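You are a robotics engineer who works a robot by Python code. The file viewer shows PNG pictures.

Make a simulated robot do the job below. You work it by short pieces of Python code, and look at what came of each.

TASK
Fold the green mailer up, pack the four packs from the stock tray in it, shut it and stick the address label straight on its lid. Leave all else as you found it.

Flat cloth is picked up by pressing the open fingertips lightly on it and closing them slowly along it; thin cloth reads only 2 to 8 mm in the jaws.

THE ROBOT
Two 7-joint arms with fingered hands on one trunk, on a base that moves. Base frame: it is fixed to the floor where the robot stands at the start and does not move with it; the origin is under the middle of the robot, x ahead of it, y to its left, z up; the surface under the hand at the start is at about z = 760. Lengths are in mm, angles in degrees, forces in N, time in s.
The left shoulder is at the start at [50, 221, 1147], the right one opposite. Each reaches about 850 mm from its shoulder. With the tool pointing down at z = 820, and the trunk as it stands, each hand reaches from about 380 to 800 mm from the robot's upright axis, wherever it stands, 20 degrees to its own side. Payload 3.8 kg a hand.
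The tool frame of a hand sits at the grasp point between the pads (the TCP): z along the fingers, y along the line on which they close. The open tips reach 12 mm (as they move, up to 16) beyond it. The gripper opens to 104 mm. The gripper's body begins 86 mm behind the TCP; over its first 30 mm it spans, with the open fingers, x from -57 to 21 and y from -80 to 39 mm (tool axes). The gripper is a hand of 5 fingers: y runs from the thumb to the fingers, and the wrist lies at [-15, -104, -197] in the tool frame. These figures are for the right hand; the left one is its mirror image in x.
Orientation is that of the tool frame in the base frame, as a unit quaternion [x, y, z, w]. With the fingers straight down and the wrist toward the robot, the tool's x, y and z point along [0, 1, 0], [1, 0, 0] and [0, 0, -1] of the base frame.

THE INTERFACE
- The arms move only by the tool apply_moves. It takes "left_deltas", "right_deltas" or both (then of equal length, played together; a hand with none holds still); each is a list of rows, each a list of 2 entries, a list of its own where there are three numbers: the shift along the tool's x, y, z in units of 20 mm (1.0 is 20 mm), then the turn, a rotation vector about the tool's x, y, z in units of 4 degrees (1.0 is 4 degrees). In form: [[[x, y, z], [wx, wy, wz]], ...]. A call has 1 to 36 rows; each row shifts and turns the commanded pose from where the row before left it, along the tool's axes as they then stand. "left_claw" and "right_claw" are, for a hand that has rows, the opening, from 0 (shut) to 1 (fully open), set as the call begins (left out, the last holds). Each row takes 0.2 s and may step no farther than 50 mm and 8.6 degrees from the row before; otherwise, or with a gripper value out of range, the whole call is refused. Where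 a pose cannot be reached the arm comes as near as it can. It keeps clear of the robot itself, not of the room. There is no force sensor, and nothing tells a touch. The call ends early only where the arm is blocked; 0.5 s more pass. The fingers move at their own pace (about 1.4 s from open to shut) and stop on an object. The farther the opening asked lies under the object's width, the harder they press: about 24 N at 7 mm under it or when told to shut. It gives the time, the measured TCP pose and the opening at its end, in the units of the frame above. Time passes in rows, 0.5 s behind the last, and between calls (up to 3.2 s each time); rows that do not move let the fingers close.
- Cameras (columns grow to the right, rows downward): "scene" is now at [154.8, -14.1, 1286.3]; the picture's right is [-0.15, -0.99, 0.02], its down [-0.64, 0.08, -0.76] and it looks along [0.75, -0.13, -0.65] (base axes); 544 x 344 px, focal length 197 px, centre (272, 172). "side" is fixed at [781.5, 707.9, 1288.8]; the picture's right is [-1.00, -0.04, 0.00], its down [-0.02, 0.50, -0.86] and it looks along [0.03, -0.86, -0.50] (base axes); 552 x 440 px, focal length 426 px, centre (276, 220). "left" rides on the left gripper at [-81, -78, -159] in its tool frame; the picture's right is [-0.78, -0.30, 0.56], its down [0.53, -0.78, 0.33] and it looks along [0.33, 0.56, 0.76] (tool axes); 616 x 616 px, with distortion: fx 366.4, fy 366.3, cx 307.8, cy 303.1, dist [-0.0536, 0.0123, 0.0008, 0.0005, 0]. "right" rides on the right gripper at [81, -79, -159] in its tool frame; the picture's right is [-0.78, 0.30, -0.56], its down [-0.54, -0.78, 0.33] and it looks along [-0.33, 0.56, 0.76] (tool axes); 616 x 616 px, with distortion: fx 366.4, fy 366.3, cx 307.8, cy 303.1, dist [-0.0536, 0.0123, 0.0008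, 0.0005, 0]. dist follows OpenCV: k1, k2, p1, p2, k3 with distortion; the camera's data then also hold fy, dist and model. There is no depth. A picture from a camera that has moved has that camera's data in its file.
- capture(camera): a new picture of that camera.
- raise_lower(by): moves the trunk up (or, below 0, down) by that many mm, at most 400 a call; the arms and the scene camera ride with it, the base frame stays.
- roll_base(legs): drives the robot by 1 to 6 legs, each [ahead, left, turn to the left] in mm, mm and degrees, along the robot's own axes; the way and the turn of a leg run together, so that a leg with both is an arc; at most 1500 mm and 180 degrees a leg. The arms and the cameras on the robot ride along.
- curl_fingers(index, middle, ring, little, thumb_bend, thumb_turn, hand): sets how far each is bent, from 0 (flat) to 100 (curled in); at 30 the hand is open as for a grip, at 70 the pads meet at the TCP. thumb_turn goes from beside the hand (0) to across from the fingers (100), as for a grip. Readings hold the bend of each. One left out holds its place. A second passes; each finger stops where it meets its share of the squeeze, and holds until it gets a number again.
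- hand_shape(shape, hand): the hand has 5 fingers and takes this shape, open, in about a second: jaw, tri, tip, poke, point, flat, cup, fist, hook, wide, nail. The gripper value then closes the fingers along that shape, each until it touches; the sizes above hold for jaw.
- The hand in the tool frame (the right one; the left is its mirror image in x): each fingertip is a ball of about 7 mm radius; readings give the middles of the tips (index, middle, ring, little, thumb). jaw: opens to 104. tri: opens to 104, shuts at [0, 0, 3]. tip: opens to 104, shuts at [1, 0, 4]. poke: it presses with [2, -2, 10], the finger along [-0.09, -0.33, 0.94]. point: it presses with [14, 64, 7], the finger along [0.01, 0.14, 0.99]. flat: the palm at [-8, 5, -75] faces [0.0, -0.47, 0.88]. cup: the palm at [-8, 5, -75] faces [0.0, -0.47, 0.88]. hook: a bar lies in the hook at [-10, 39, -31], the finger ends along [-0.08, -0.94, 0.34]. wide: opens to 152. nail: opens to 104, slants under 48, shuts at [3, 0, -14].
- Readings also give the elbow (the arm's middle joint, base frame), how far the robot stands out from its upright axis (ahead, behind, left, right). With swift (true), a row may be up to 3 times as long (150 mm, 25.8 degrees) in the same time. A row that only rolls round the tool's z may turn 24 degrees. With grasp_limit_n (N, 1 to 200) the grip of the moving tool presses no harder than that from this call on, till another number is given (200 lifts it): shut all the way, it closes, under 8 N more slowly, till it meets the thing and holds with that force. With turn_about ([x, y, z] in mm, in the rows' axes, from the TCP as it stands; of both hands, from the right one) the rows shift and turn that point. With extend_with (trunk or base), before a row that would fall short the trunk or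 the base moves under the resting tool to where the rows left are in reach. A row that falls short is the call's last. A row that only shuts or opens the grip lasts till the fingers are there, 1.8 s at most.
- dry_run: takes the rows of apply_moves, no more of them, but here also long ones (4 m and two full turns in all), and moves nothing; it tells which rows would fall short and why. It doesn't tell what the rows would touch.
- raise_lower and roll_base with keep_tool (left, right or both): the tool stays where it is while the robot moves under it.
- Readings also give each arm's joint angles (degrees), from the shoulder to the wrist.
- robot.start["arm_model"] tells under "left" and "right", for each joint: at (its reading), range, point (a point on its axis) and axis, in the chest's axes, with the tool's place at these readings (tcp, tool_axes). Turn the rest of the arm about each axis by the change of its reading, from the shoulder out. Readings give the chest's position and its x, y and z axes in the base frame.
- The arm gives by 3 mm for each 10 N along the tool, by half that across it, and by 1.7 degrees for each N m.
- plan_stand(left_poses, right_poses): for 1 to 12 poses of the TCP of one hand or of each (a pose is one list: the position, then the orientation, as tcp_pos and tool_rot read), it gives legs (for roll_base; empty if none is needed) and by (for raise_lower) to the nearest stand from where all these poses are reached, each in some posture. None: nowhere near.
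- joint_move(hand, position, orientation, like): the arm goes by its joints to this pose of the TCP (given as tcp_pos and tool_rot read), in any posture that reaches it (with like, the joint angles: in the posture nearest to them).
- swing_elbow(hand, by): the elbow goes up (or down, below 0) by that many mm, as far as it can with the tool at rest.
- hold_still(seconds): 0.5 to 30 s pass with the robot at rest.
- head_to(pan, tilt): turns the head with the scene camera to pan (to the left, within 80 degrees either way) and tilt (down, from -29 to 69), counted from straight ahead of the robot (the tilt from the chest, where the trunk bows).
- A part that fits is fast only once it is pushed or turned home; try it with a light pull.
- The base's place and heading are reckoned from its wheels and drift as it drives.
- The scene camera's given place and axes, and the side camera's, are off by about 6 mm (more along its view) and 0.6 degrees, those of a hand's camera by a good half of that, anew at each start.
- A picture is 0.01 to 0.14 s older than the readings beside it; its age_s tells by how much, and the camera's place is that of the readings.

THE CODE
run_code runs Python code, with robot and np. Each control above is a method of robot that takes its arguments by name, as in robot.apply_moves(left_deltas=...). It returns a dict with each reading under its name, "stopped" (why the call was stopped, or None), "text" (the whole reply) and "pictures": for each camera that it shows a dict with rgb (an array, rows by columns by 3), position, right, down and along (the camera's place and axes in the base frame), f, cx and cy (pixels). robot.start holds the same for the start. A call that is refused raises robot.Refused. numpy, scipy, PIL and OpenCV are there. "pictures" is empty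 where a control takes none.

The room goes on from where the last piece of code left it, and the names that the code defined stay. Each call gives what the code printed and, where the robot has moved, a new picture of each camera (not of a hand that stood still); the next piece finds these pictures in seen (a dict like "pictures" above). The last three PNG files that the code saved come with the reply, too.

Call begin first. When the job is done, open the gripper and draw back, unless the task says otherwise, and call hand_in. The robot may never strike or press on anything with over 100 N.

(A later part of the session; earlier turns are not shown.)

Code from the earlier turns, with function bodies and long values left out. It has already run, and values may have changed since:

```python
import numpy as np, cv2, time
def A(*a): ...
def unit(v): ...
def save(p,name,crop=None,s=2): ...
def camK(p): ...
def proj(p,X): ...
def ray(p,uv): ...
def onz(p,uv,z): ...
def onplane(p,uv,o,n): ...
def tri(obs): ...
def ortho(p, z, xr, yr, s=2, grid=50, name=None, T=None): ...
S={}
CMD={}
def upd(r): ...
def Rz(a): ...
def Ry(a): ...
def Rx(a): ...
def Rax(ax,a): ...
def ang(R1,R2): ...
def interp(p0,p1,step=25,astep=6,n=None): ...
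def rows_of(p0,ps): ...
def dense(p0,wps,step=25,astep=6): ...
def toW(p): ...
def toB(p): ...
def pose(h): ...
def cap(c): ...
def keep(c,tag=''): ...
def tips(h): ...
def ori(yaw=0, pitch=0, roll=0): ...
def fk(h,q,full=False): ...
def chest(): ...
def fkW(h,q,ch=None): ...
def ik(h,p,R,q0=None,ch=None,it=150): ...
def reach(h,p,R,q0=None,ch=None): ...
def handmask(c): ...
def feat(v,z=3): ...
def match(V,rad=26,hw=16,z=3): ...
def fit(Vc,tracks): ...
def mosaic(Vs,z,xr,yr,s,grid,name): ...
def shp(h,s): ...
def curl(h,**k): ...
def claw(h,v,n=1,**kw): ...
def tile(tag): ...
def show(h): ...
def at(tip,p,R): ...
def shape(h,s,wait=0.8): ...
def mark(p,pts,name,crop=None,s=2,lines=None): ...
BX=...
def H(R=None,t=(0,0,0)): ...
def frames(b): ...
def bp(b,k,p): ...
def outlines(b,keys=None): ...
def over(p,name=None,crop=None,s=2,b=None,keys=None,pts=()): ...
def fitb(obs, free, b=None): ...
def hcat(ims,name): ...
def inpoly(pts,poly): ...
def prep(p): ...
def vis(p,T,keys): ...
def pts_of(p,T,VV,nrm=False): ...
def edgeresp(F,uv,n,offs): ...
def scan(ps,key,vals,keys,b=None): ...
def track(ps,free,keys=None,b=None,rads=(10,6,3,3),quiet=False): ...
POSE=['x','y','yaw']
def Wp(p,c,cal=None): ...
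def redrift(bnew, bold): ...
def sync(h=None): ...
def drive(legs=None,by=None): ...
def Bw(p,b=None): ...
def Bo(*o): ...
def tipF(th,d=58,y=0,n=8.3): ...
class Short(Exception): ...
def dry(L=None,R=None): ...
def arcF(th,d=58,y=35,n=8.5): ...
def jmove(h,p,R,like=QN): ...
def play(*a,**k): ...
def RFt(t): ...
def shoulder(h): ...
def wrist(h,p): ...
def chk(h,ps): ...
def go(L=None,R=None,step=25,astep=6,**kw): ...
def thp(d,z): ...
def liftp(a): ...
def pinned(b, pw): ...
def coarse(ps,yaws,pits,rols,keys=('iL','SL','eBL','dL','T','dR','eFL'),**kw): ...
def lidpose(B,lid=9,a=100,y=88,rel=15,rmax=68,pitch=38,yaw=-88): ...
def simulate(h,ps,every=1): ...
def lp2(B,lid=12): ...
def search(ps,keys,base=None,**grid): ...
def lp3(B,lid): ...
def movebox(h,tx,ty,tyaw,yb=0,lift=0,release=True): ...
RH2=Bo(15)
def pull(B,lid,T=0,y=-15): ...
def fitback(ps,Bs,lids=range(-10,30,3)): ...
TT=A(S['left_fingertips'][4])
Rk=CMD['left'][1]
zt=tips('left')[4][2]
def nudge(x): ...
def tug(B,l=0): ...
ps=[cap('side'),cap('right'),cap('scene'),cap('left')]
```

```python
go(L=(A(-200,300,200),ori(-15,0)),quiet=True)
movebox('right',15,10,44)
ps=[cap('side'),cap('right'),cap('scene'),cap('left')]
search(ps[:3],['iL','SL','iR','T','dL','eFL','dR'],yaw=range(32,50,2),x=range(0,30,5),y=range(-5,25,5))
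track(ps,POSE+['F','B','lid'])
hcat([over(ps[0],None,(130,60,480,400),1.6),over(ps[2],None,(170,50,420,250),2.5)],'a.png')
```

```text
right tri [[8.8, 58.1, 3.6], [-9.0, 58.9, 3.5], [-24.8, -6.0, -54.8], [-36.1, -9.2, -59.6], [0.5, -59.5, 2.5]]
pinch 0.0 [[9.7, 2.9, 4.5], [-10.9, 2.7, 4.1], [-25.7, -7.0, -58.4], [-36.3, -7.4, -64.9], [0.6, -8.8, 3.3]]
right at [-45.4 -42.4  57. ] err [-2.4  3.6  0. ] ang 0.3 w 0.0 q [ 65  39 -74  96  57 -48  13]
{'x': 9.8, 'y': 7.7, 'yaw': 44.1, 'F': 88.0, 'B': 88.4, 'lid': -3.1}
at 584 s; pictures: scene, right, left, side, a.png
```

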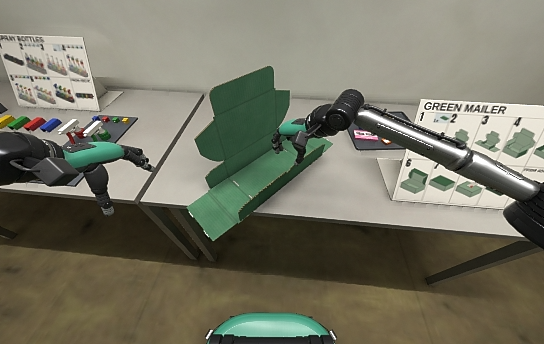

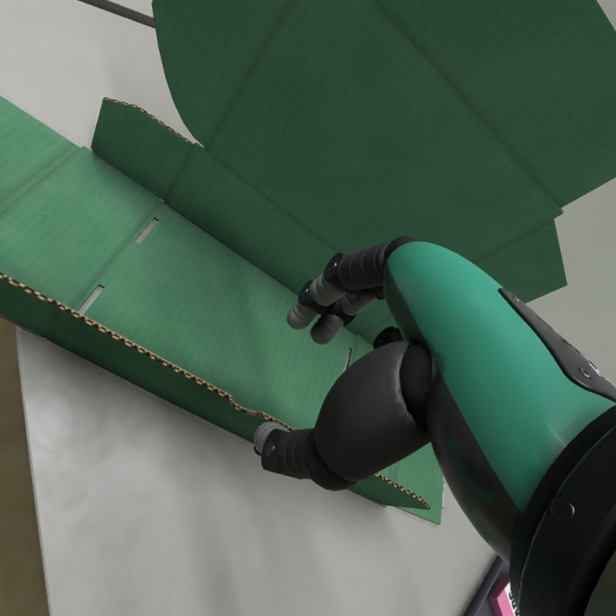

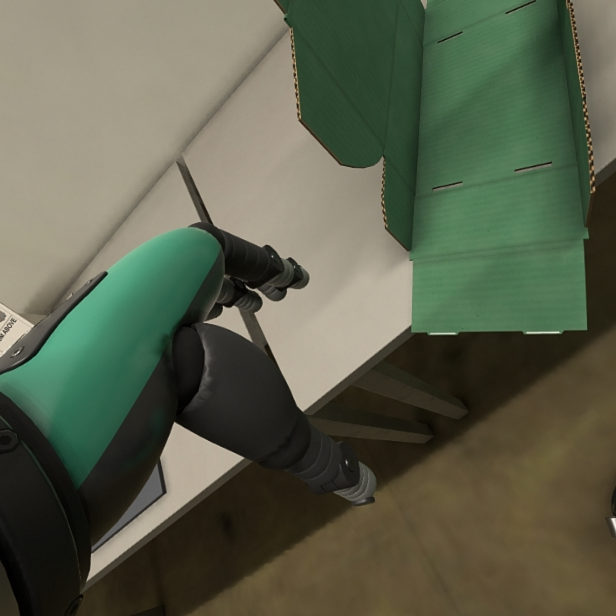

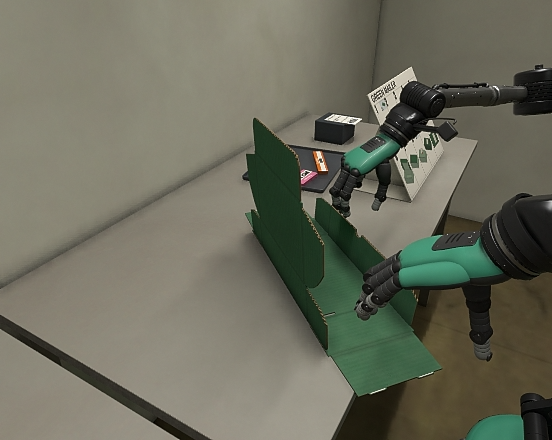

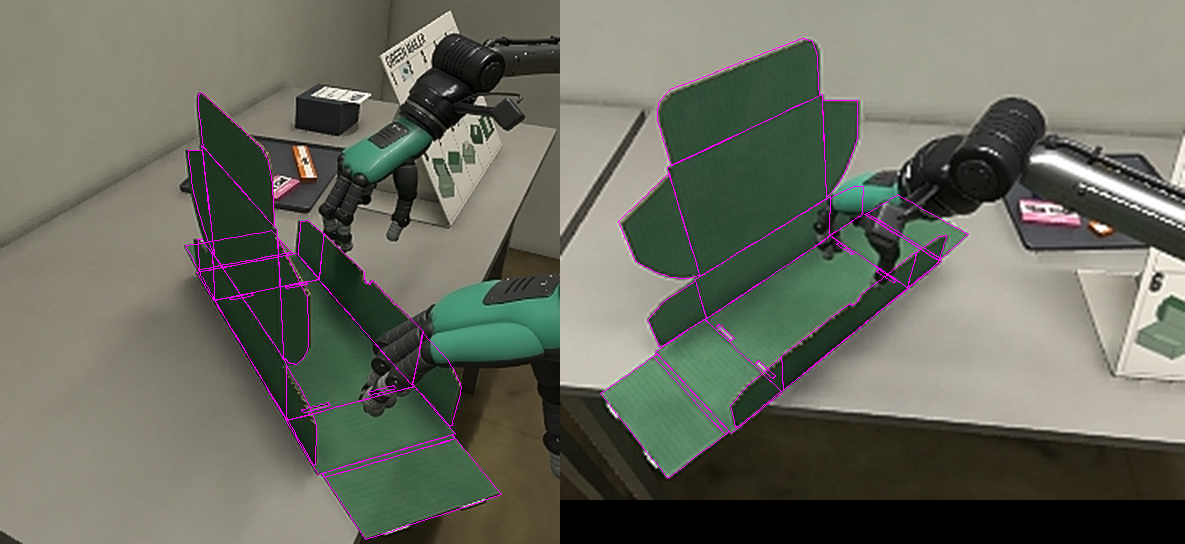

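```python
print('neighbour tray', onz(ps[2],(77,186),5), onz(ps[2],(137,120),5), 'table gap',onz(ps[2],(140,200),0))
shape('right','jaw'); claw('right',0.85,1)
def hold(h,p,psi,z=7.5):
    k='L' if h=='left' else 'R'; Rh=Bo(psi)
    go(**{k:[(Bw((p[0]-15,p[1],135)),Rh),(Bw((p[0],p[1],110)),Rh)]},quiet=True); go(**{k:[(Bw((p[0],p[1],24)),Rh)]},step=15,quiet=True); go(**{k:[(Bw((p[0],p[1],z)),Rh)]},step=4,quiet=True); show(h)
def unhold(h,z=125):
    k='L' if h=='left' else 'R'; p,R_=CMD[h]; go(**{k:[(A(p[0],p[1],25),R_)]},step=6,quiet=True); go(**{k:[(A(p[0],p[1],z),R_)]},step=20,quiet=True)
hold('right',(-8,15),25)
shape('left','point'); PT=A(S['left_fingertips'][0])
def earp(h,fb,eps,n=8.5,d=55,z=40,pitch=33,psi=None):
    s=1 if h=='left' else -1; e=np.radians(eps); f=-1 if fb=='F' else 1
    hx=f*(79.5+z*np.cos(np.radians(BX[fb])))
    p=A(hx-f*d*np.sin(e)+f*n*np.cos(e), s*(121.8+d*np.cos(e)+n*np.sin(e)), z)
    if psi is None: psi=np.interp(eps,[0,112],[-50,-95] if fb=='F' else [-105,-92])
    return at(A(S[h+'_fingertips'][0]) if False else PT*A(s,1,1),Bw(p),Bo(s*psi,pitch))
ps=[cap('side'),cap('right'),cap('scene'),cap('left')]; track(ps,POSE+['F','B','lid'],rads=(5,3,3))
w0=earp('left','F',0,n=28)
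LF=[(w0[0]+A(-10,40,100),w0[1]),w0]+[earp('left','F',e) for e in (0,20,40,60,80,100,114)]
simulate('left',LF,2); dry(L=LF)
```

```text
neighbour tray [-57.5 643.3   5. ] [311.5 606.7   5. ] table gap [-109.4  416.5    0. ]
right jaw [[5.8, 57.2, 3.5], [-10.7, 59.3, 4.0], [-27.6, 58.3, -0.1], [-43.2, 56.5, -18.5], [0.2, -60.9, 1.9]]
right cmd [-6.4 12.9  7.5] act [-7.1 16.4 13.3] tipz [ 9.7 10.8 14.1 30.6  9.6] bend [36.0, 37.0, 36.0, 37.0, 36.0, 98.0]
left point [[-12.7, 57.6, 2.8], [10.5, -7.2, -57.1], [25.1, -9.9, -62.6], [37.4, -9.5, -68.0], [-18.6, 29.8, -27.0]]
{'x': 10.8, 'y': 6.9, 'yaw': 44.2, 'F': 88.0, 'B': 88.0, 'lid': -2.5}
[-249.  116.  111.] e 37 q [-53 -20 -18 141  18 -10 -46] el [-764.  118.  240.] wr [-442.  130.  174.] cam [-408.   50.  202.]
[-225.   89.   11.] e 0 q [-43 -19 -13 129  13 -12 -37] el [-736.  126.  203.] wr [-417.  124.  120.] cam [-384.   24.  102.]
[-186.  123.   11.] e 0 q [-28   8  -6 126  32 -24 -31] el [-685.  265.  147.] wr [-361.  209.  120.] cam [-357.  104.  102.]
[-138.  128.   11.] e 0 q [-10  35 -13 115  62 -22 -37] el [-585.  385.  158.] wr [-283.  260.  120.] cam [-308.  158.  102.]
[-105.  112.   11.] e 0 q [  7  40 -23 103  91 -28 -60] el [-515.  402.  169.] wr [-217.  272.  119.] cam [-264.  178.  102.]
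left hand would fall short: row 1, 2, 3, 4, 5 (row 1: joint 4 at its end (1 is at the shoulder); short by 190.0 mm and 31.0 degrees; another posture of the arm reaches the last pose; with extend_with the robot looks for a place from which the rows are in reach)
at 595 s; pictures: scene, right, left, side
```

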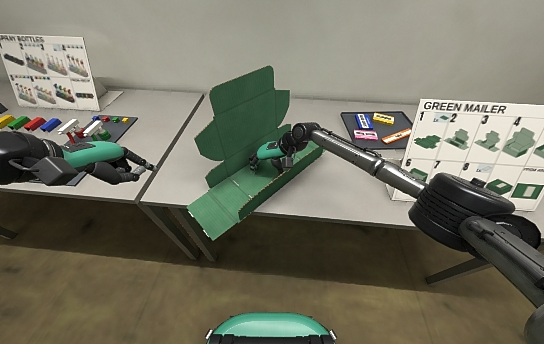

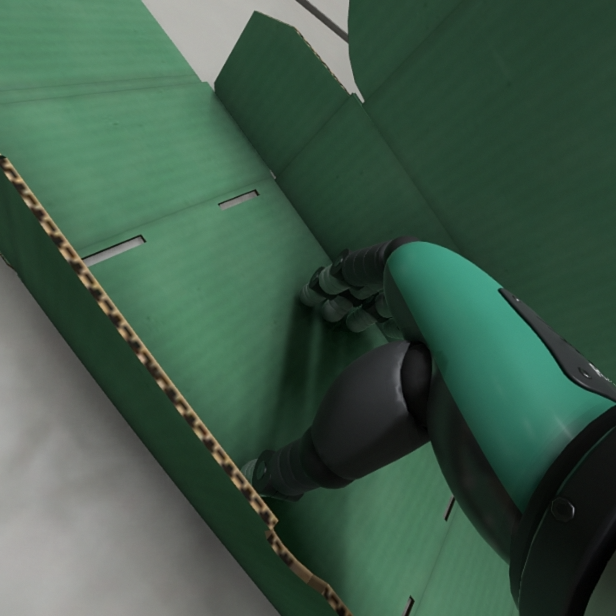

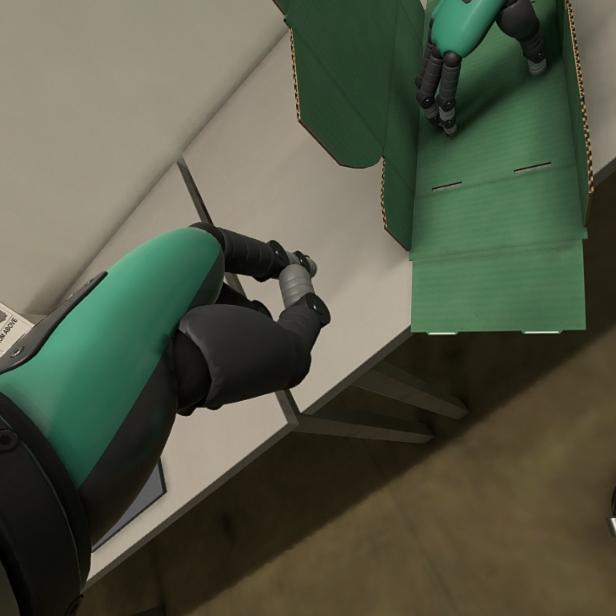

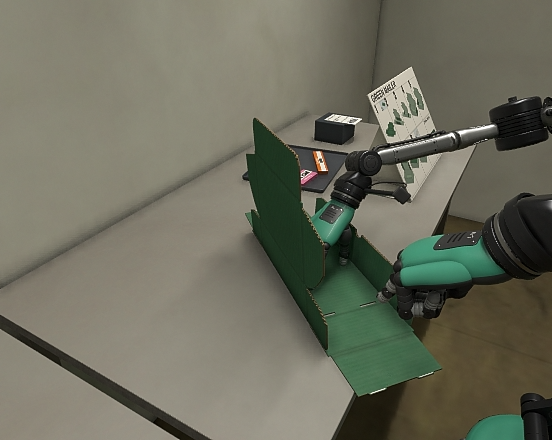

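```python
w0=earp('left','B',0,n=26,z=38,pitch=35); out=Rz(BX['yaw'])@A(0,1,0)
LB=[(w0[0]+out*75+A(0,0,70),w0[1]),(w0[0]+out*60,w0[1]),w0]+[earp('left','B',e,z=38,pitch=35) for e in (0,15,30,45,60,75,90,102,114)]
LB=[(A(-120,330,170),ori(-35,15))]+LB
simulate('left',LB,2)
if dry(L=LB):
    go(L=LB[:3],quiet=True); go(L=LB[3],step=12,quiet=True); go(L=LB[4:],step=6)
    ps=[cap('side'),cap('right'),cap('scene'),cap('left')]; track(ps,POSE,['base','iL','iR','F','eFL','T','dR'],quiet=True); scan(ps,'eBL',np.arange(80,130,3),['eBL']); track(ps,POSE+['F','B','lid','eBL'])
    hcat([over(ps[1],None,(0,0,450,450),1.4),over(ps[3],None,(200,0,616,450),1.4)],'a.png')
```

```text
[-120.  330.  170.] e 0 q [ -7  57  21 117  83 -59 -25] el [-551.  476.  250.] wr [-236.  429.  333.] cam [-262.  330.  303.]
[-90. 300.   7.] e 0 q [ 13  36   3  72 109 -72 -91] el [-487.  397.  170.] wr [-174.  481.  109.] cam [-237.  396.   93.]
[-61. 245.   7.] e 0 q [ 18  32  -3  73 105 -66 -87] el [-466.  377.  162.] wr [-145.  426.  109.] cam [-207.  341.   93.]
[-82. 222.   7.] e 0 q [  9  32  -2  85 103 -59 -83] el [-503.  376.  153.] wr [-177.  397.  109.] cam [-234.  309.   93.]
[-90. 192.   7.] e 0 q [  5  30  -3  92  98 -52 -78] el [-522.  369.  146.] wr [-195.  362.  109.] cam [-247.  270.   93.]
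[-83. 164.   7.] e 0 q [  5  28  -6  95  93 -45 -72] el [-524.  359.  140.] wr [-198.  327.  109.] cam [-244.  232.   93.]
[-68. 147.   7.] e 0 q [  7  26  -9  95  88 -41 -68] el [-515.  350.  137.] wr [-190.  305.  109.] cam [-232.  208.   93.]
every row is in reach
left at [-67.4 147.5   8. ] err [0.4 0.1 0.7] ang 0.3 w 0.0 q [  6  25  -8  95  88 -42 -69]
{'x': 11.4, 'y': 4.8, 'yaw': 45.7, 'F': 86.4, 'B': 93.9, 'lid': -3.4, 'eBL': 118.6}
at 606 s; pictures: scene, left, side, a.png
```

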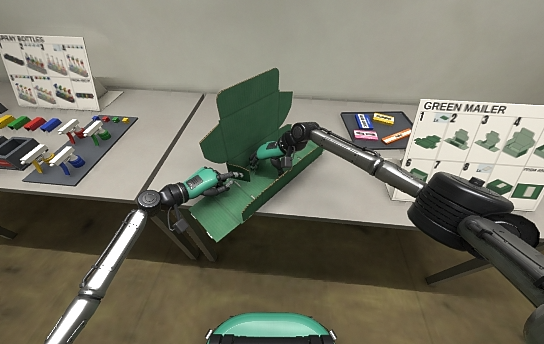

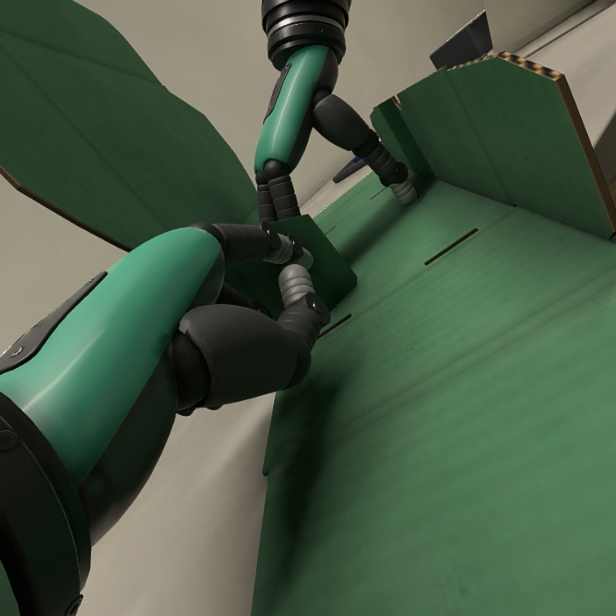

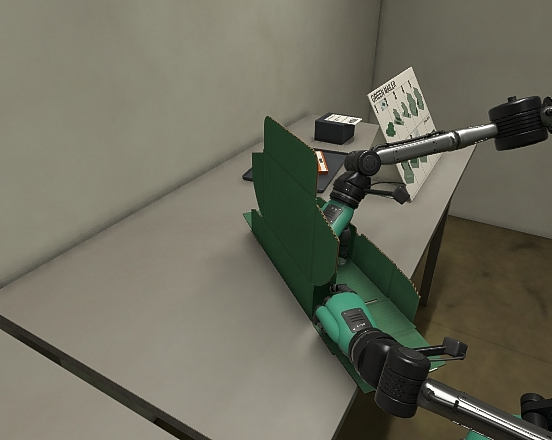

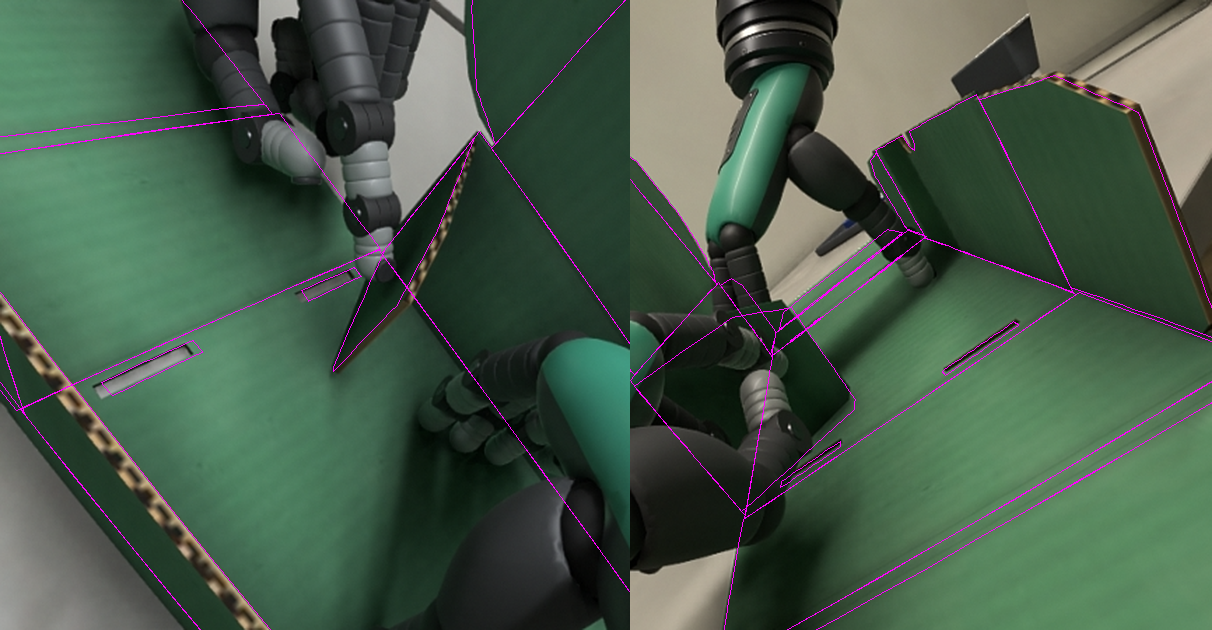

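```python
out=Rz(BX['yaw'])@A(0,1,0)
go(L=[earp('left','B',e,z=38,pitch=35) for e in (100,85,70)],step=8,quiet=True)
go(L=[(CMD['left'][0]+out*70+A(0,0,10),CMD['left'][1])],quiet=True)
def look(): return [cap('side'),cap('right'),cap('scene'),cap('left')]
ps=look(); scan(ps,'eBL',np.arange(60,110,3),['eBL']); track(ps,POSE+['F','B','lid','eBL'],rads=(6,4,3))
def eF(e,**k): return earp('left','F',e,z=40,pitch=30,psi=np.interp(e,[0,112],[-72,-92]),**k)
w0=eF(0,n=24)
LF=[(w0[0]+out*55,w0[1]),w0]+[eF(e) for e in (0,15,30,45,60,75,90,102,112)]
simulate('left',LF,3)
if dry(L=LF):
    go(L=LF[0],quiet=True); go(L=LF[1],step=12,quiet=True); go(L=LF[2:],step=6)
    ps=look(); track(ps,POSE,['base','iL','iR','F','T','dR'],quiet=True); scan(ps,'eFL',np.arange(80,130,3),['eFL']); track(ps,POSE+['F','B','lid','eBL','eFL'],rads=(6,4,3))
    go(L=[eF(e) for e in (100,85,70)],step=8,quiet=True)
    go(L=[(CMD['left'][0]+out*70+A(0,0,30),CMD['left'][1])],quiet=True)
    ps=look(); scan(ps,'eFL',np.arange(60,110,3),['eFL']); track(ps,POSE+['F','B','lid','eBL','eFL'],rads=(6,4,3))
    hcat([over(ps[1],None,(0,0,450,450),1.4),over(ps[3],None,(200,0,616,450),1.4)],'a.png')
```

```text
{'x': 11.3, 'y': 4.3, 'yaw': 46.0, 'F': 86.9, 'B': 92.4, 'lid': -3.2, 'eBL': 77.7}
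[-269.  124.   14.] e 0 q [-45   8  -3 136  47 -24 -49] el [-752.  263.  199.] wr [-432.  220.  132.] cam [-437.  115.  112.]
[-208.  109.   14.] e 0 q [-30   3  -3 129  42 -34 -46] el [-694.  239.  150.] wr [-366.  213.  132.] cam [-375.  108.  112.]
[-161.  127.   14.] e 0 q [-17  13  -1 121  55 -41 -48] el [-631.  289.  128.] wr [-304.  252.  132.] cam [-328.  150.  112.]
[-120.  113.   14.] e 0 q [ -5  16  -4 111  62 -45 -52] el [-570.  304.  119.] wr [-245.  256.  132.] cam [-282.  158.  112.]
[-113.  106.   14.] e 0 q [ -2  16  -5 109  63 -46 -53] el [-558.  304.  118.] wr [-233.  253.  132.] cam [-273.  156.  112.]
every row is in reach
left at [-114.3  105.4   15.8] err [-1.6 -0.7  2.2] ang 0.1 w 96.1 q [  3  37 -21 109  69 -29 -40]
{'x': 10.1, 'y': 3.1, 'yaw': 45.8, 'F': 86.2, 'B': 92.2, 'lid': -3.5, 'eBL': 77.7, 'eFL': 118.7}
{'x': 10.8, 'y': 3.5, 'yaw': 45.9, 'F': 85.1, 'B': 92.6, 'lid': -4.6, 'eBL': 77.1, 'eFL': 76.7}
at 620 s; pictures: scene, left, side, a.png
```

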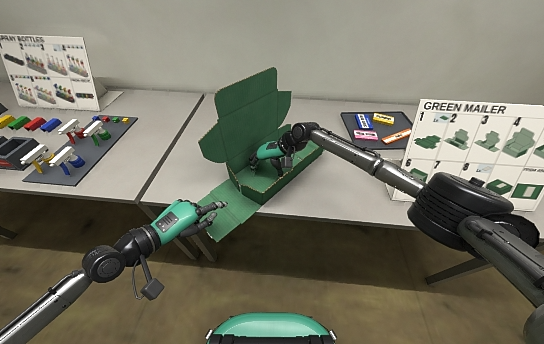

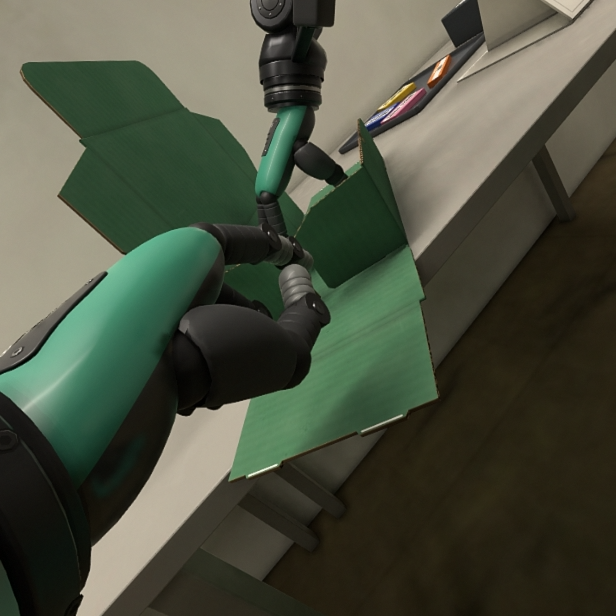

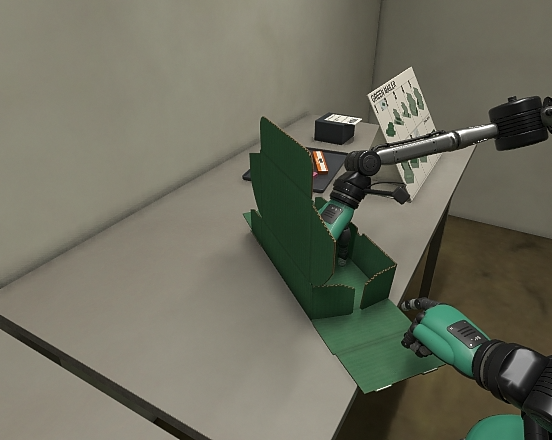

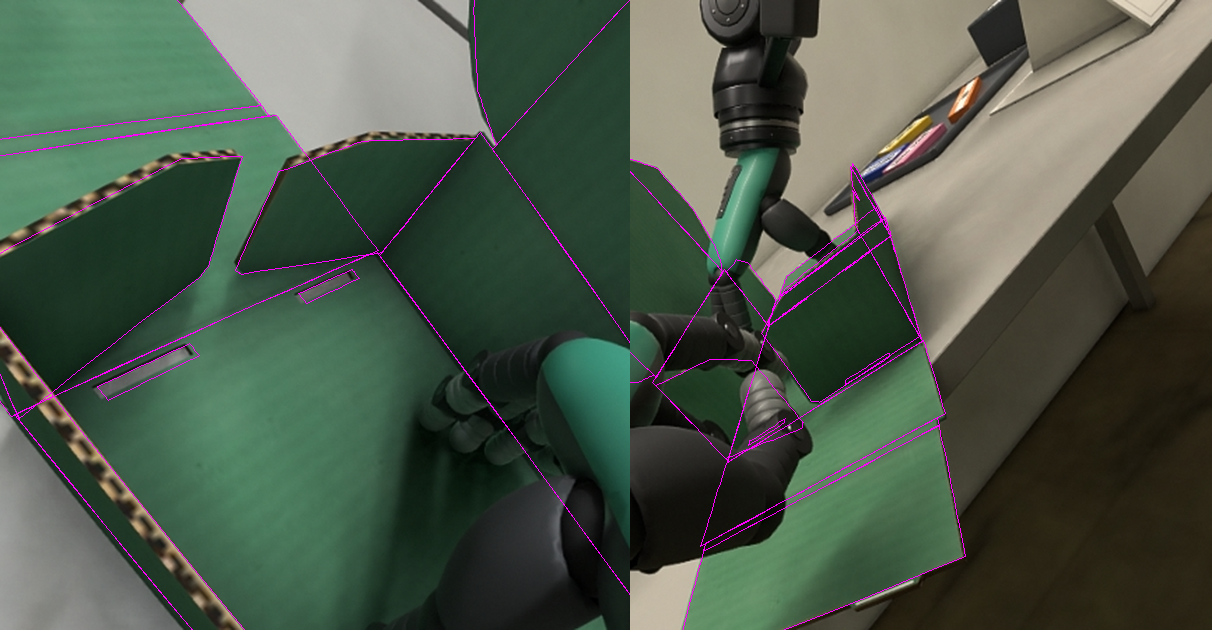

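```python
def reear(h,fb,emax,e0=70,psi=-98,pitch=33):
    s=1 if h=='left' else -1; k='L' if h=='left' else 'R'; out=Rz(BX['yaw'])@A(0,s,0); key='e'+fb+('L' if s>0 else 'R')
    f=lambda e: earp(h,fb,e,z=40,pitch=pitch,psi=psi)
    w=f(e0); go(**{k:[(w[0]+out*45,w[1])]},quiet=True); go(**{k:[w]},step=12,quiet=True)
    go(**{k:[f(e) for e in np.linspace(e0+10,emax,6)]},step=6,quiet=True)
    ps=look(); scan(ps,key,np.arange(100,145,3),[key]); track(ps,POSE+['F','B','lid',key],rads=(6,4,3))
    go(**{k:[f(e) for e in np.linspace(emax-10,e0+5,3)]},step=8,quiet=True); go(**{k:[(w[0]+out*50,w[1])]},quiet=True)
    ps=look(); scan(ps,key,np.arange(66,110,3),[key]); track(ps,POSE+['F','B','lid',key],rads=(6,4,3))
reear('left','F',125); reear('left','B',126)
ps=look(); track(ps,POSE+['F','B','lid','eFL','eBL'],rads=(4,3))
hcat([over(ps[1],None,(0,0,450,450),1.3),over(ps[0],None,(230,100,480,420),1.8)],'a.png')
```

```text
{'x': 11.4, 'y': 2.9, 'yaw': 46.1, 'F': 83.7, 'B': 93.3, 'lid': -5.4, 'eFL': 131.3}
{'x': 11.7, 'y': 3.6, 'yaw': 46.0, 'F': 82.1, 'B': 93.3, 'lid': -4.7, 'eFL': 87.7}
{'x': 11.3, 'y': 4.3, 'yaw': 45.9, 'F': 81.8, 'B': 91.4, 'lid': -2.8, 'eBL': 125.5}
{'x': 11.5, 'y': 4.2, 'yaw': 46.0, 'F': 81.9, 'B': 89.8, 'lid': -3.4, 'eBL': 86.3}
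{'x': 11.6, 'y': 4.1, 'yaw': 46.0, 'F': 81.9, 'B': 89.7, 'lid': -3.2, 'eFL': 87.2, 'eBL': 86.5}
at 637 s; pictures: scene, left, side, a.png
```

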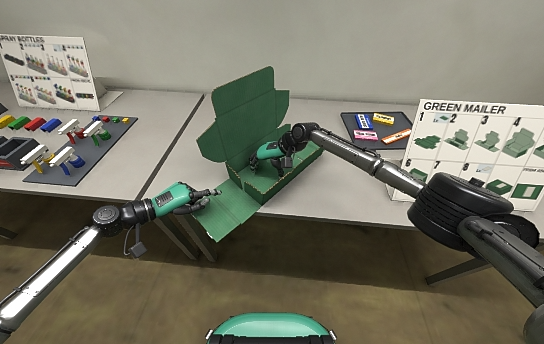

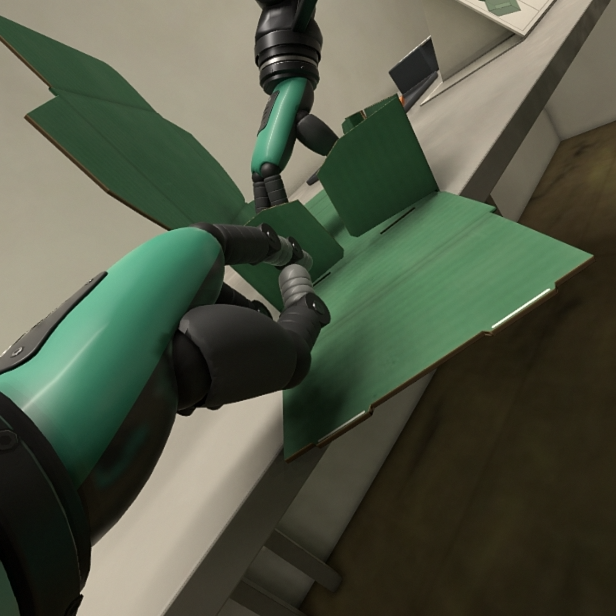

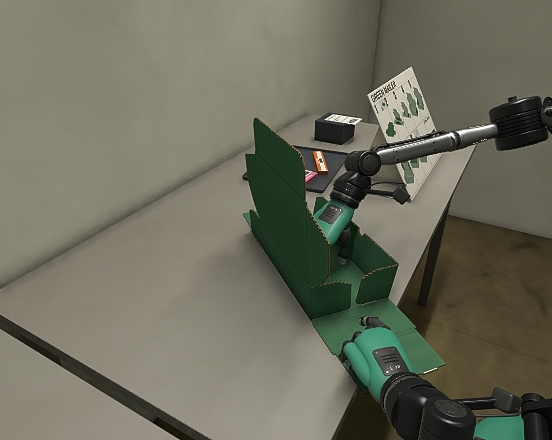

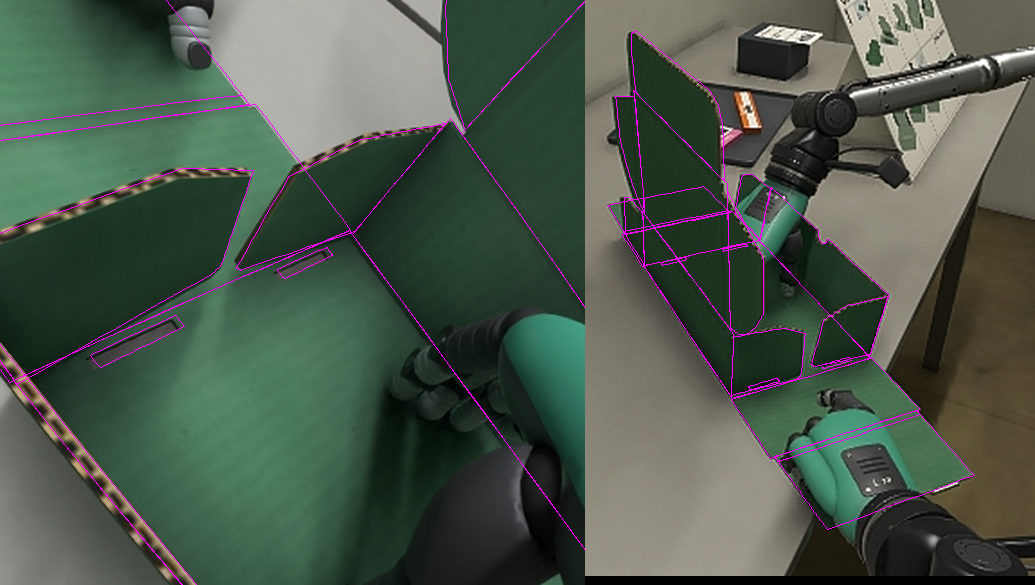

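```python
o=Bo(-68,28)
go(L=[at(PT,Bw((-60,200,55)),Bo(-80,30)),at(PT,Bw((-112,150,60)),o),at(PT,Bw((-108,104,60)),o)],quiet=True)
go(L=[at(PT,Bw((-86,104,60)),o)],step=3,quiet=True)
ps=look(); BX['F']=90; track(ps,POSE+['F','B','lid','eFL','eBL'],rads=(6,4,3))
go(L=[at(PT,Bw((-110,108,60)),o),at(PT,Bw((-100,230,70)),Bo(-80,28))],quiet=True)
ps=look(); track(ps,POSE+['F','B','lid','eFL','eBL'],rads=(6,4,3))
p,R_=CMD['right']; go(R=[(A(p[0],p[1],24),R_)],step=6,quiet=True); claw('right',0.85,1)
go(R=[(Bw((-6,-48,24)),Bo(22))],step=12,quiet=True); go(R=[(Bw((-6,-48,7)),Bo(22))],step=4,quiet=True); show('right')
ps=look(); track(ps,POSE+['F','B','lid','eFL','eBL'],rads=(6,4,3))
```

```text
{'x': 10.9, 'y': 2.6, 'yaw': 45.7, 'F': 91.4, 'B': 88.6, 'lid': -2.7, 'eFL': 87.5, 'eBL': 85.5}
{'x': 10.4, 'y': 1.9, 'yaw': 45.7, 'F': 89.1, 'B': 89.4, 'lid': -3.8, 'eFL': 87.4, 'eBL': 86.0}
right cmd [ 40.6 -35.9   7. ] act [ 40.2 -31.7  13.5] tipz [ 9.9 10.3 14.3 30.7  9.1] bend [36.0, 36.0, 36.0, 36.0, 36.0, 98.0]
{'x': 10.1, 'y': 2.3, 'yaw': 45.5, 'F': 89.1, 'B': 87.9, 'lid': -1.1, 'eFL': 87.4, 'eBL': 86.0}
at 648 s; pictures: scene, right, left, side
```

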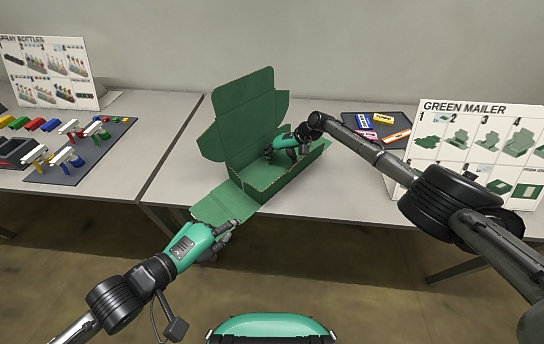

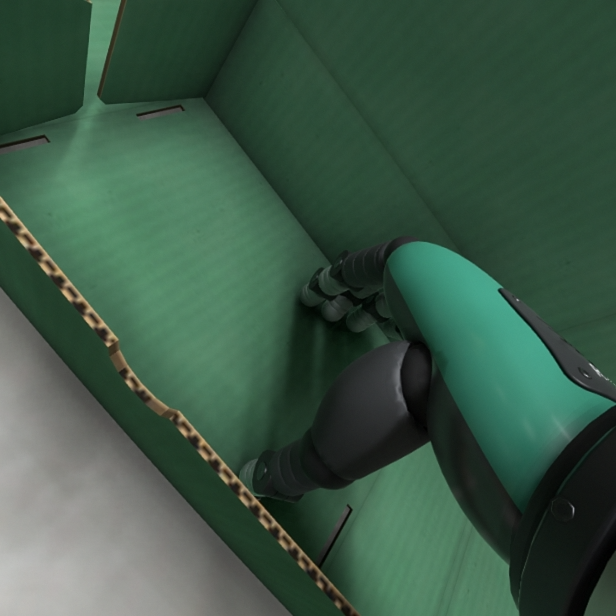

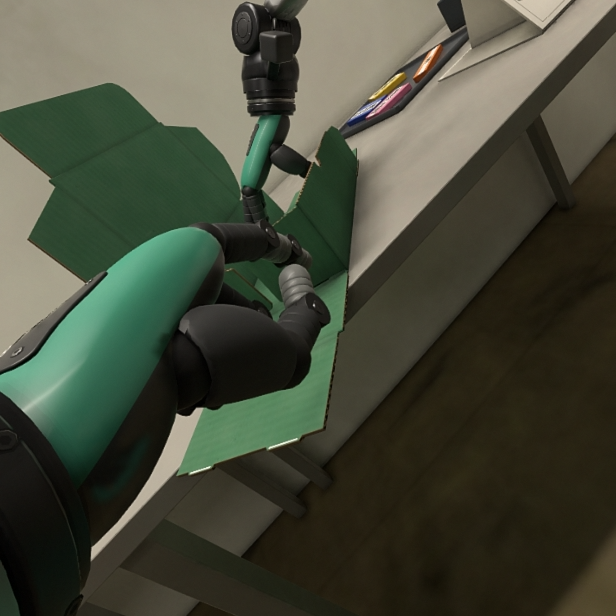

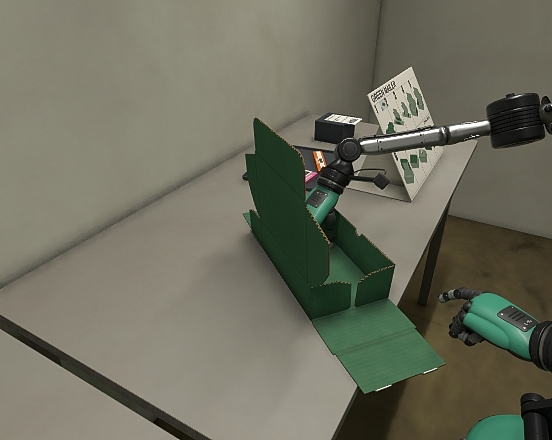

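```python
def side2d(Sa,io,a=58,n=8.3):
    # point in (y,z) beside the inner wall's outer face; io = total turn of both rim creases
    u=lambda t:A(np.cos(np.radians(t)),np.sin(np.radians(t)))
    p=A(124.2,1.3)+79.3*u(Sa)+6*u(Sa+io/2)+a*u(Sa+io)
    return p+n*u(Sa+io-90)
def sidepose(h,tip,pitch,cl=1.0,x=-14):
    s=1 if h=='left' else -1; R_=Bo(-90*s,pitch); half=(14.5+104*cl)/2
    return at(A(0,half,3.5),Bw((x,s*tip[0],tip[1])),R_)
SW=[((0,0),55),((10,4),52),((20,8),49),((30,12),46),((45,16),41),((60,18),37),((75,20),35),((88,22),35)]
h='left'
pre=[sidepose(h,(320,70),40),sidepose(h,(315,-16),55),sidepose(h,(270,-16),55)]
Lw=[sidepose(h,side2d(*a),p) for a,p in SW]
L2=[sidepose(h,side2d(90,io),p,c) for io,p,c in ((40,35,1),(60,35,1),(80,34,0.9),(100,28,0.72),(130,15,0.5),(160,0,0.25),(180,-5,0.1))]
simulate('left',pre+Lw+L2,2); dry(L=pre+Lw+L2)
```

```text
[-262.  250.   35.] e 0 q [-63  69  18 119  18  30  25] el [-621.  501.  342.] wr [-399.  405.  119.] cam [-434.  306.  106.]
[-219.  207.  -63.] e 0 q [-13  49 -28  86   7  49  23] el [-586.  436.  202.] wr [-366.  373.  -35.] cam [-400.  272.  -35.]
[-218.  206.  -22.] e 0 q [-19  56 -22  99  11  40  23] el [-594.  461.  235.] wr [-364.  371.   17.] cam [-398.  270.   14.]
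[-207.  196.   37.] e 0 q [-28  65 -12 115  17  25  24] el [-590.  488.  281.] wr [-349.  356.   99.] cam [-384.  256.   91.]
[-168.  157.   98.] e 0 q [-11  74 -18 127  22   2  32] el [-542.  503.  309.] wr [-302.  310.  192.] cam [-337.  210.  178.]
[-117.  108.  113.] e 0 q [ 28  67 -50 123  29 -10  30] el [-476.  485.  284.] wr [-248.  257.  214.] cam [-285.  158.  198.]
[-89.  80.  91.] e 0 q [ 34  58 -55 115  29 -11  26] el [-448.  460.  254.] wr [-221.  230.  193.] cam [-257.  131.  176.]
[-73.  64.  65.] e 0 q [ 44  53 -65 109  35 -18  24] el [-413.  442.  253.] wr [-194.  204.  190.] cam [-232.  107.  168.]
[-79.  70.  33.] e 0 q [ 63  44 -76 101  55 -48  15] el [-349.  406.  278.] wr [-143.  154.  231.] cam [-191.   67.  192.]
[-87.  78.  27.] e 0 q [ 64  43 -77 100  58 -53  14] el [-343.  402.  281.] wr [-138.  149.  233.] cam [-189.   65.  192.]
every row is in reach
at 648 s; pictures: scene, side
```

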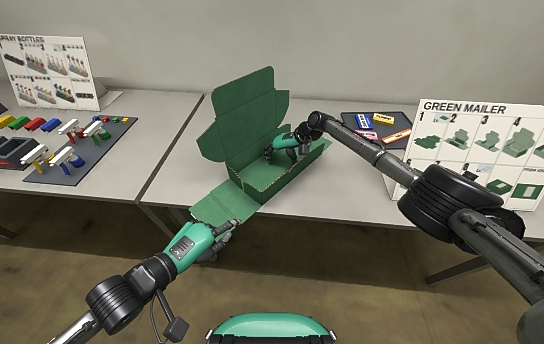

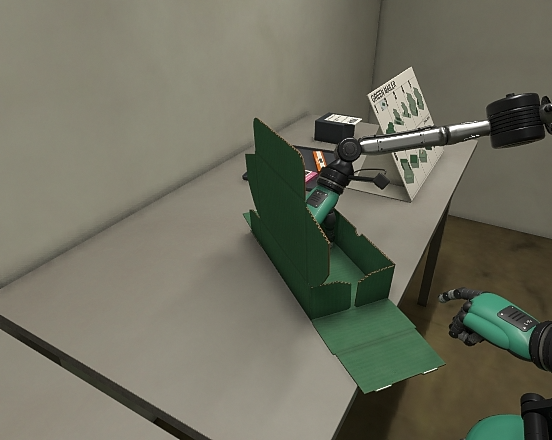

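```python
go(L=[at(PT,Bw((-60,300,60)),Bo(-88,35))],quiet=True)
shape('left','jaw')
go(L=pre[:2],quiet=True); go(L=pre[2],step=8); print(tips('left')[:4,2])
go(L=Lw[:6],step=7,astep=3); show('right')
SLK=['SL','rL','iL']
def fitside(k,Ss,ios):
    keys=['S'+k,'r'+k,'i'+k]; ps=look()
    track(ps,POSE,['base','F','T','dR','dL','iR' if k=='L' else 'iL','eFR' if k=='L' else 'eFL'],quiet=True,rads=(5,3))
    def bs(c): c['r'+k]=c['i'+k]=c['io']/2
    search(ps,[keys[0],keys[2]],base=bs,**{'S'+k:Ss,'io':ios})
    track(ps,POSE+['F','B','lid']+keys,rads=(6,4,3)); return ps
ps=fitside('L',range(44,76,3),range(0,50,5))
hcat([over(ps[1],None,(0,0,450,450),1.3),over(ps[0],None,(230,100,480,420),1.8)],'a.png')
```

```text
left jaw [[-6.2, 58.9, 3.0], [10.9, 58.6, 4.1], [28.0, 60.2, 1.3], [43.1, 56.8, -19.2], [-0.5, -60.6, 2.1]]
left at [-219.3  206.2  -63.5] err [-0.7 -1.1 -1. ] ang 0.2 w 101.8 q [-14  48 -26  86   4  49  25]
[-17.2 -17.8 -13.2  -6. ]
left at [-167.9  158.3   95.8] err [-0.1  1.  -1.9] ang 0.2 w 102.0 q [-12  74 -17 127  18   2  35]
right cmd [ 40.6 -35.9   7. ] act [ 40.8 -32.3  13.7] tipz [10.2 10.4 14.8 31.3 10.2] bend [36.0, 36.0, 36.0, 36.0, 37.0, 98.0]
{'x': 12.1, 'y': 2.0, 'yaw': 46.3, 'F': 88.1, 'B': 88.2, 'lid': -1.8, 'SL': 69.0, 'rL': -5.5, 'iL': 2.1}
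at 661 s; pictures: scene, left, side, a.png
```

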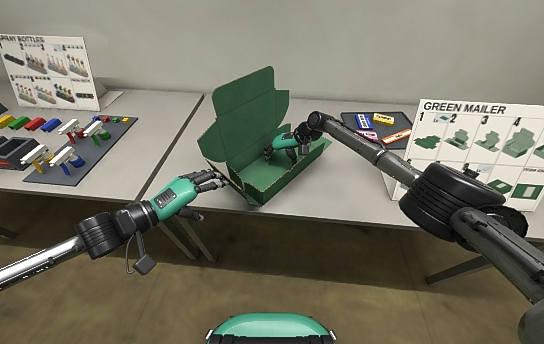

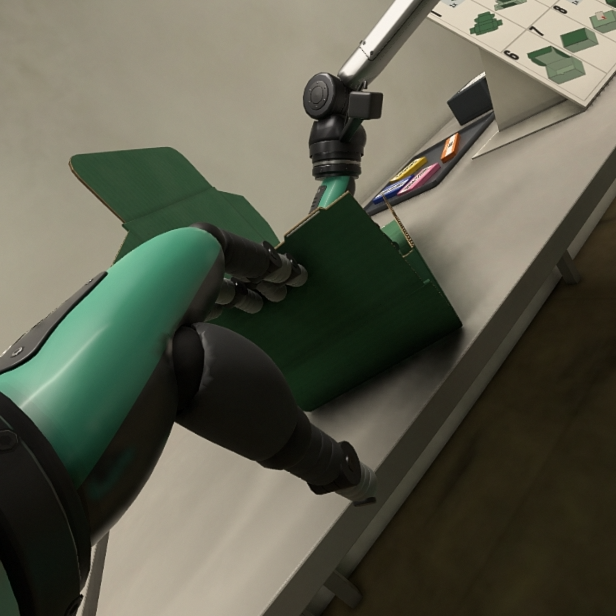

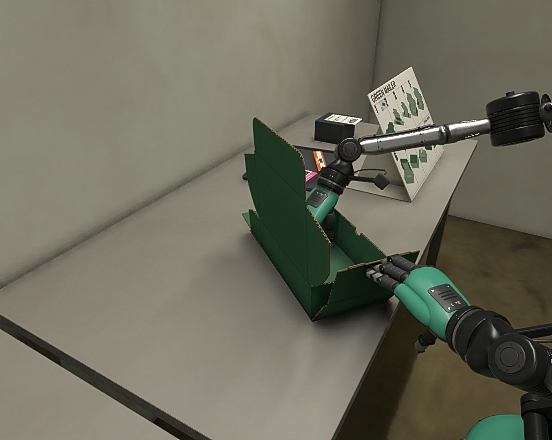

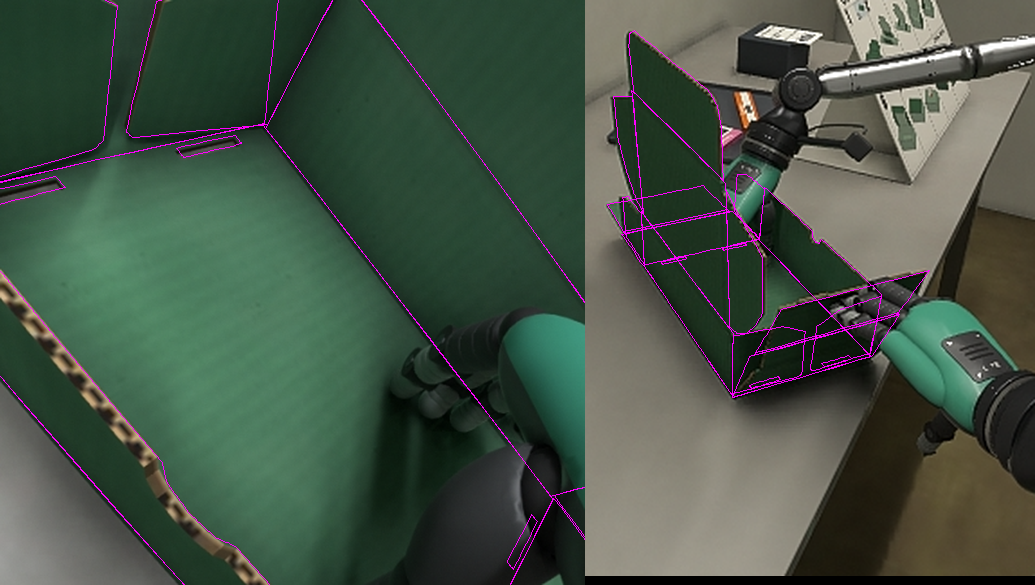

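```python
go(L=[sidepose(h,side2d(*a),p) for a,p in (((78,0),36),((88,2),35),((90,15),35),((90,30),35),((90,45),35))],step=6,astep=3); show('right')
print(tips('left')[[1,4]])
ps=fitside('L',range(84,96,2),range(20,60,5))
hcat([over(ps[3],None,(150,50,550,450),1.4),over(ps[0],None,(230,100,480,420),1.8)],'a.png')
```

```text
left at [-97.7  86.7 103.8] err [-1.  -0.2  1.9] ang 0.3 w 101.9 q [ 31  60 -52 119  28 -13  28]
right cmd [ 40.6 -35.9   7. ] act [ 40.7 -32.9  13.8] tipz [10.3 10.6 15.  31.5 10.9] bend [36.0, 36.0, 36.0, 36.0, 38.0, 98.0]
[[ -53.1   61.1  136.9]
 [-133.   119.6   67.1]]
{'x': 9.8, 'y': 1.7, 'yaw': 46.0, 'F': 88.4, 'B': 86.4, 'lid': 0.3, 'SL': 88.6, 'rL': 17.4, 'iL': 29.6}
at 665 s; pictures: scene, left, side, a.png
```

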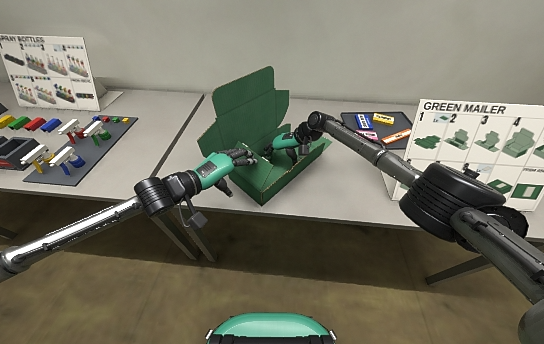

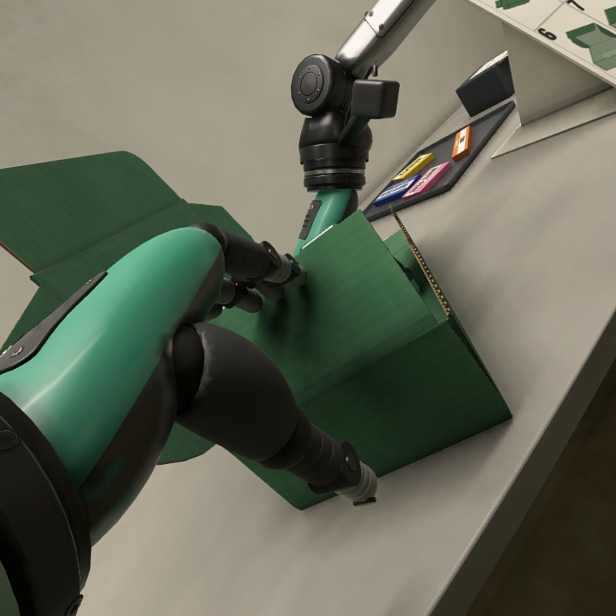

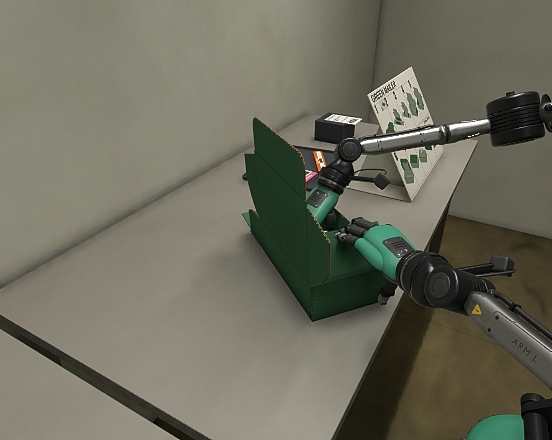

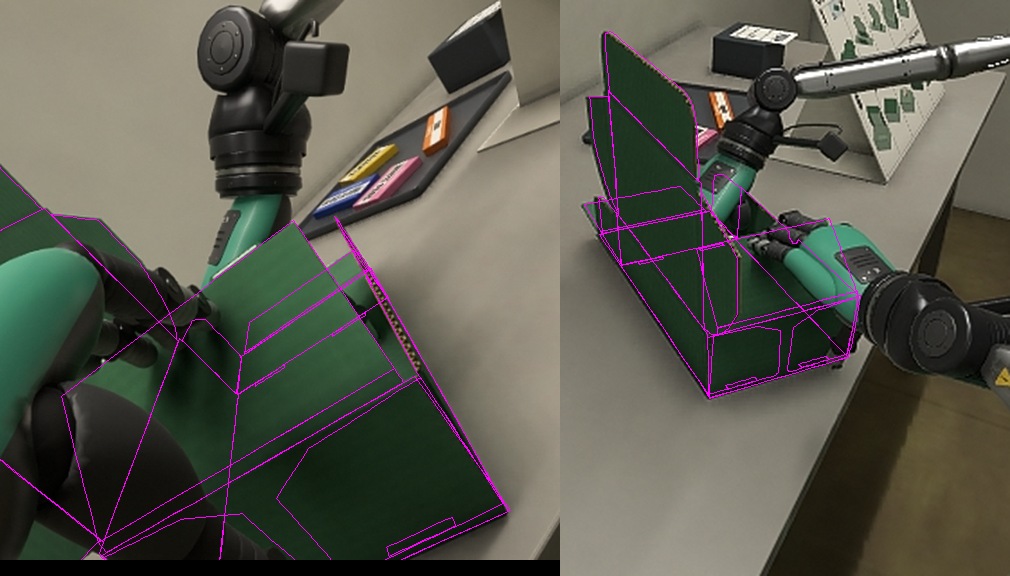

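```python
def toBox(p): return (A(p)-A(BX['x'],BX['y'],0))@Rz(BX['yaw'])
def rollstep(h,io,a,pitch,ty=133.3,**kw):
    tip=side2d(90,io,a); cl=float(np.clip(((ty-tip[0])/np.cos(np.radians(pitch))-14.5)/104,0,1))
    k='L' if h=='left' else 'R'
    go(**{k:[sidepose(h,tip,pitch,cl)],('lc' if h=='left' else 'rc'):cl},step=6,astep=3,quiet=True,**kw)
    t=toBox(tips(h)); print(io,'cl %.2f'%cl,'want',tip,'mid',t[1],'thumb',t[4],'err',np.round(np.linalg.norm(pose(h)[0]-CMD[h][0]),1))
for a in ((60,58,38),(75,58,38),(88,57,35),(100,56,29),(112,55,23),(125,54,16)): rollstep('left',*a)
ps=fitside('L',range(80,96,2),range(105,145,5)); show('right')
hcat([over(ps[1],None,(0,0,450,450),1.3),over(ps[3],None,(150,50,600,550),1.2)],'a.png')
```

```text
60 cl 0.57 want [ 75.1 122. ] mid [ -4.8  75.6 122.2] thumb [-16.7 131.2  79.6] err 2.3
75 cl 0.67 want [ 66.7 108.4] mid [ -4.9  63.5 111.9] thumb [-16.3 134.6  58.3] err 2.6
88 cl 0.68 want [63.4 95.2] mid [-3.3 65.  96.1] thumb [-14.6 135.7  48.5] err 2.5
100 cl 0.63 want [63.  82.9] mid [-2.2 62.  85.5] thumb [-12.9 133.2  47.2] err 3.1
112 cl 0.57 want [65.1 71. ] mid [-4.5 66.  72.5] thumb [-16.3 130.7  45.3] err 2.3
125 cl 0.49 want [69.9 59.2] mid [-6.2 72.3 61.7] thumb [-17.2 131.9  43.9] err 3.4
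{'x': 9.7, 'y': 2.2, 'yaw': 45.9, 'F': 88.3, 'B': 89.2, 'lid': -4.1, 'SL': 89.5, 'rL': 92.6, 'iL': 29.5}
right cmd [ 40.6 -35.9   7. ] act [ 39.6 -32.9  14.2] tipz [10.6 11.  15.3 31.9 11.4] bend [36.0, 36.0, 36.0, 36.0, 38.0, 98.0]
at 672 s; pictures: scene, left, side, a.png
```

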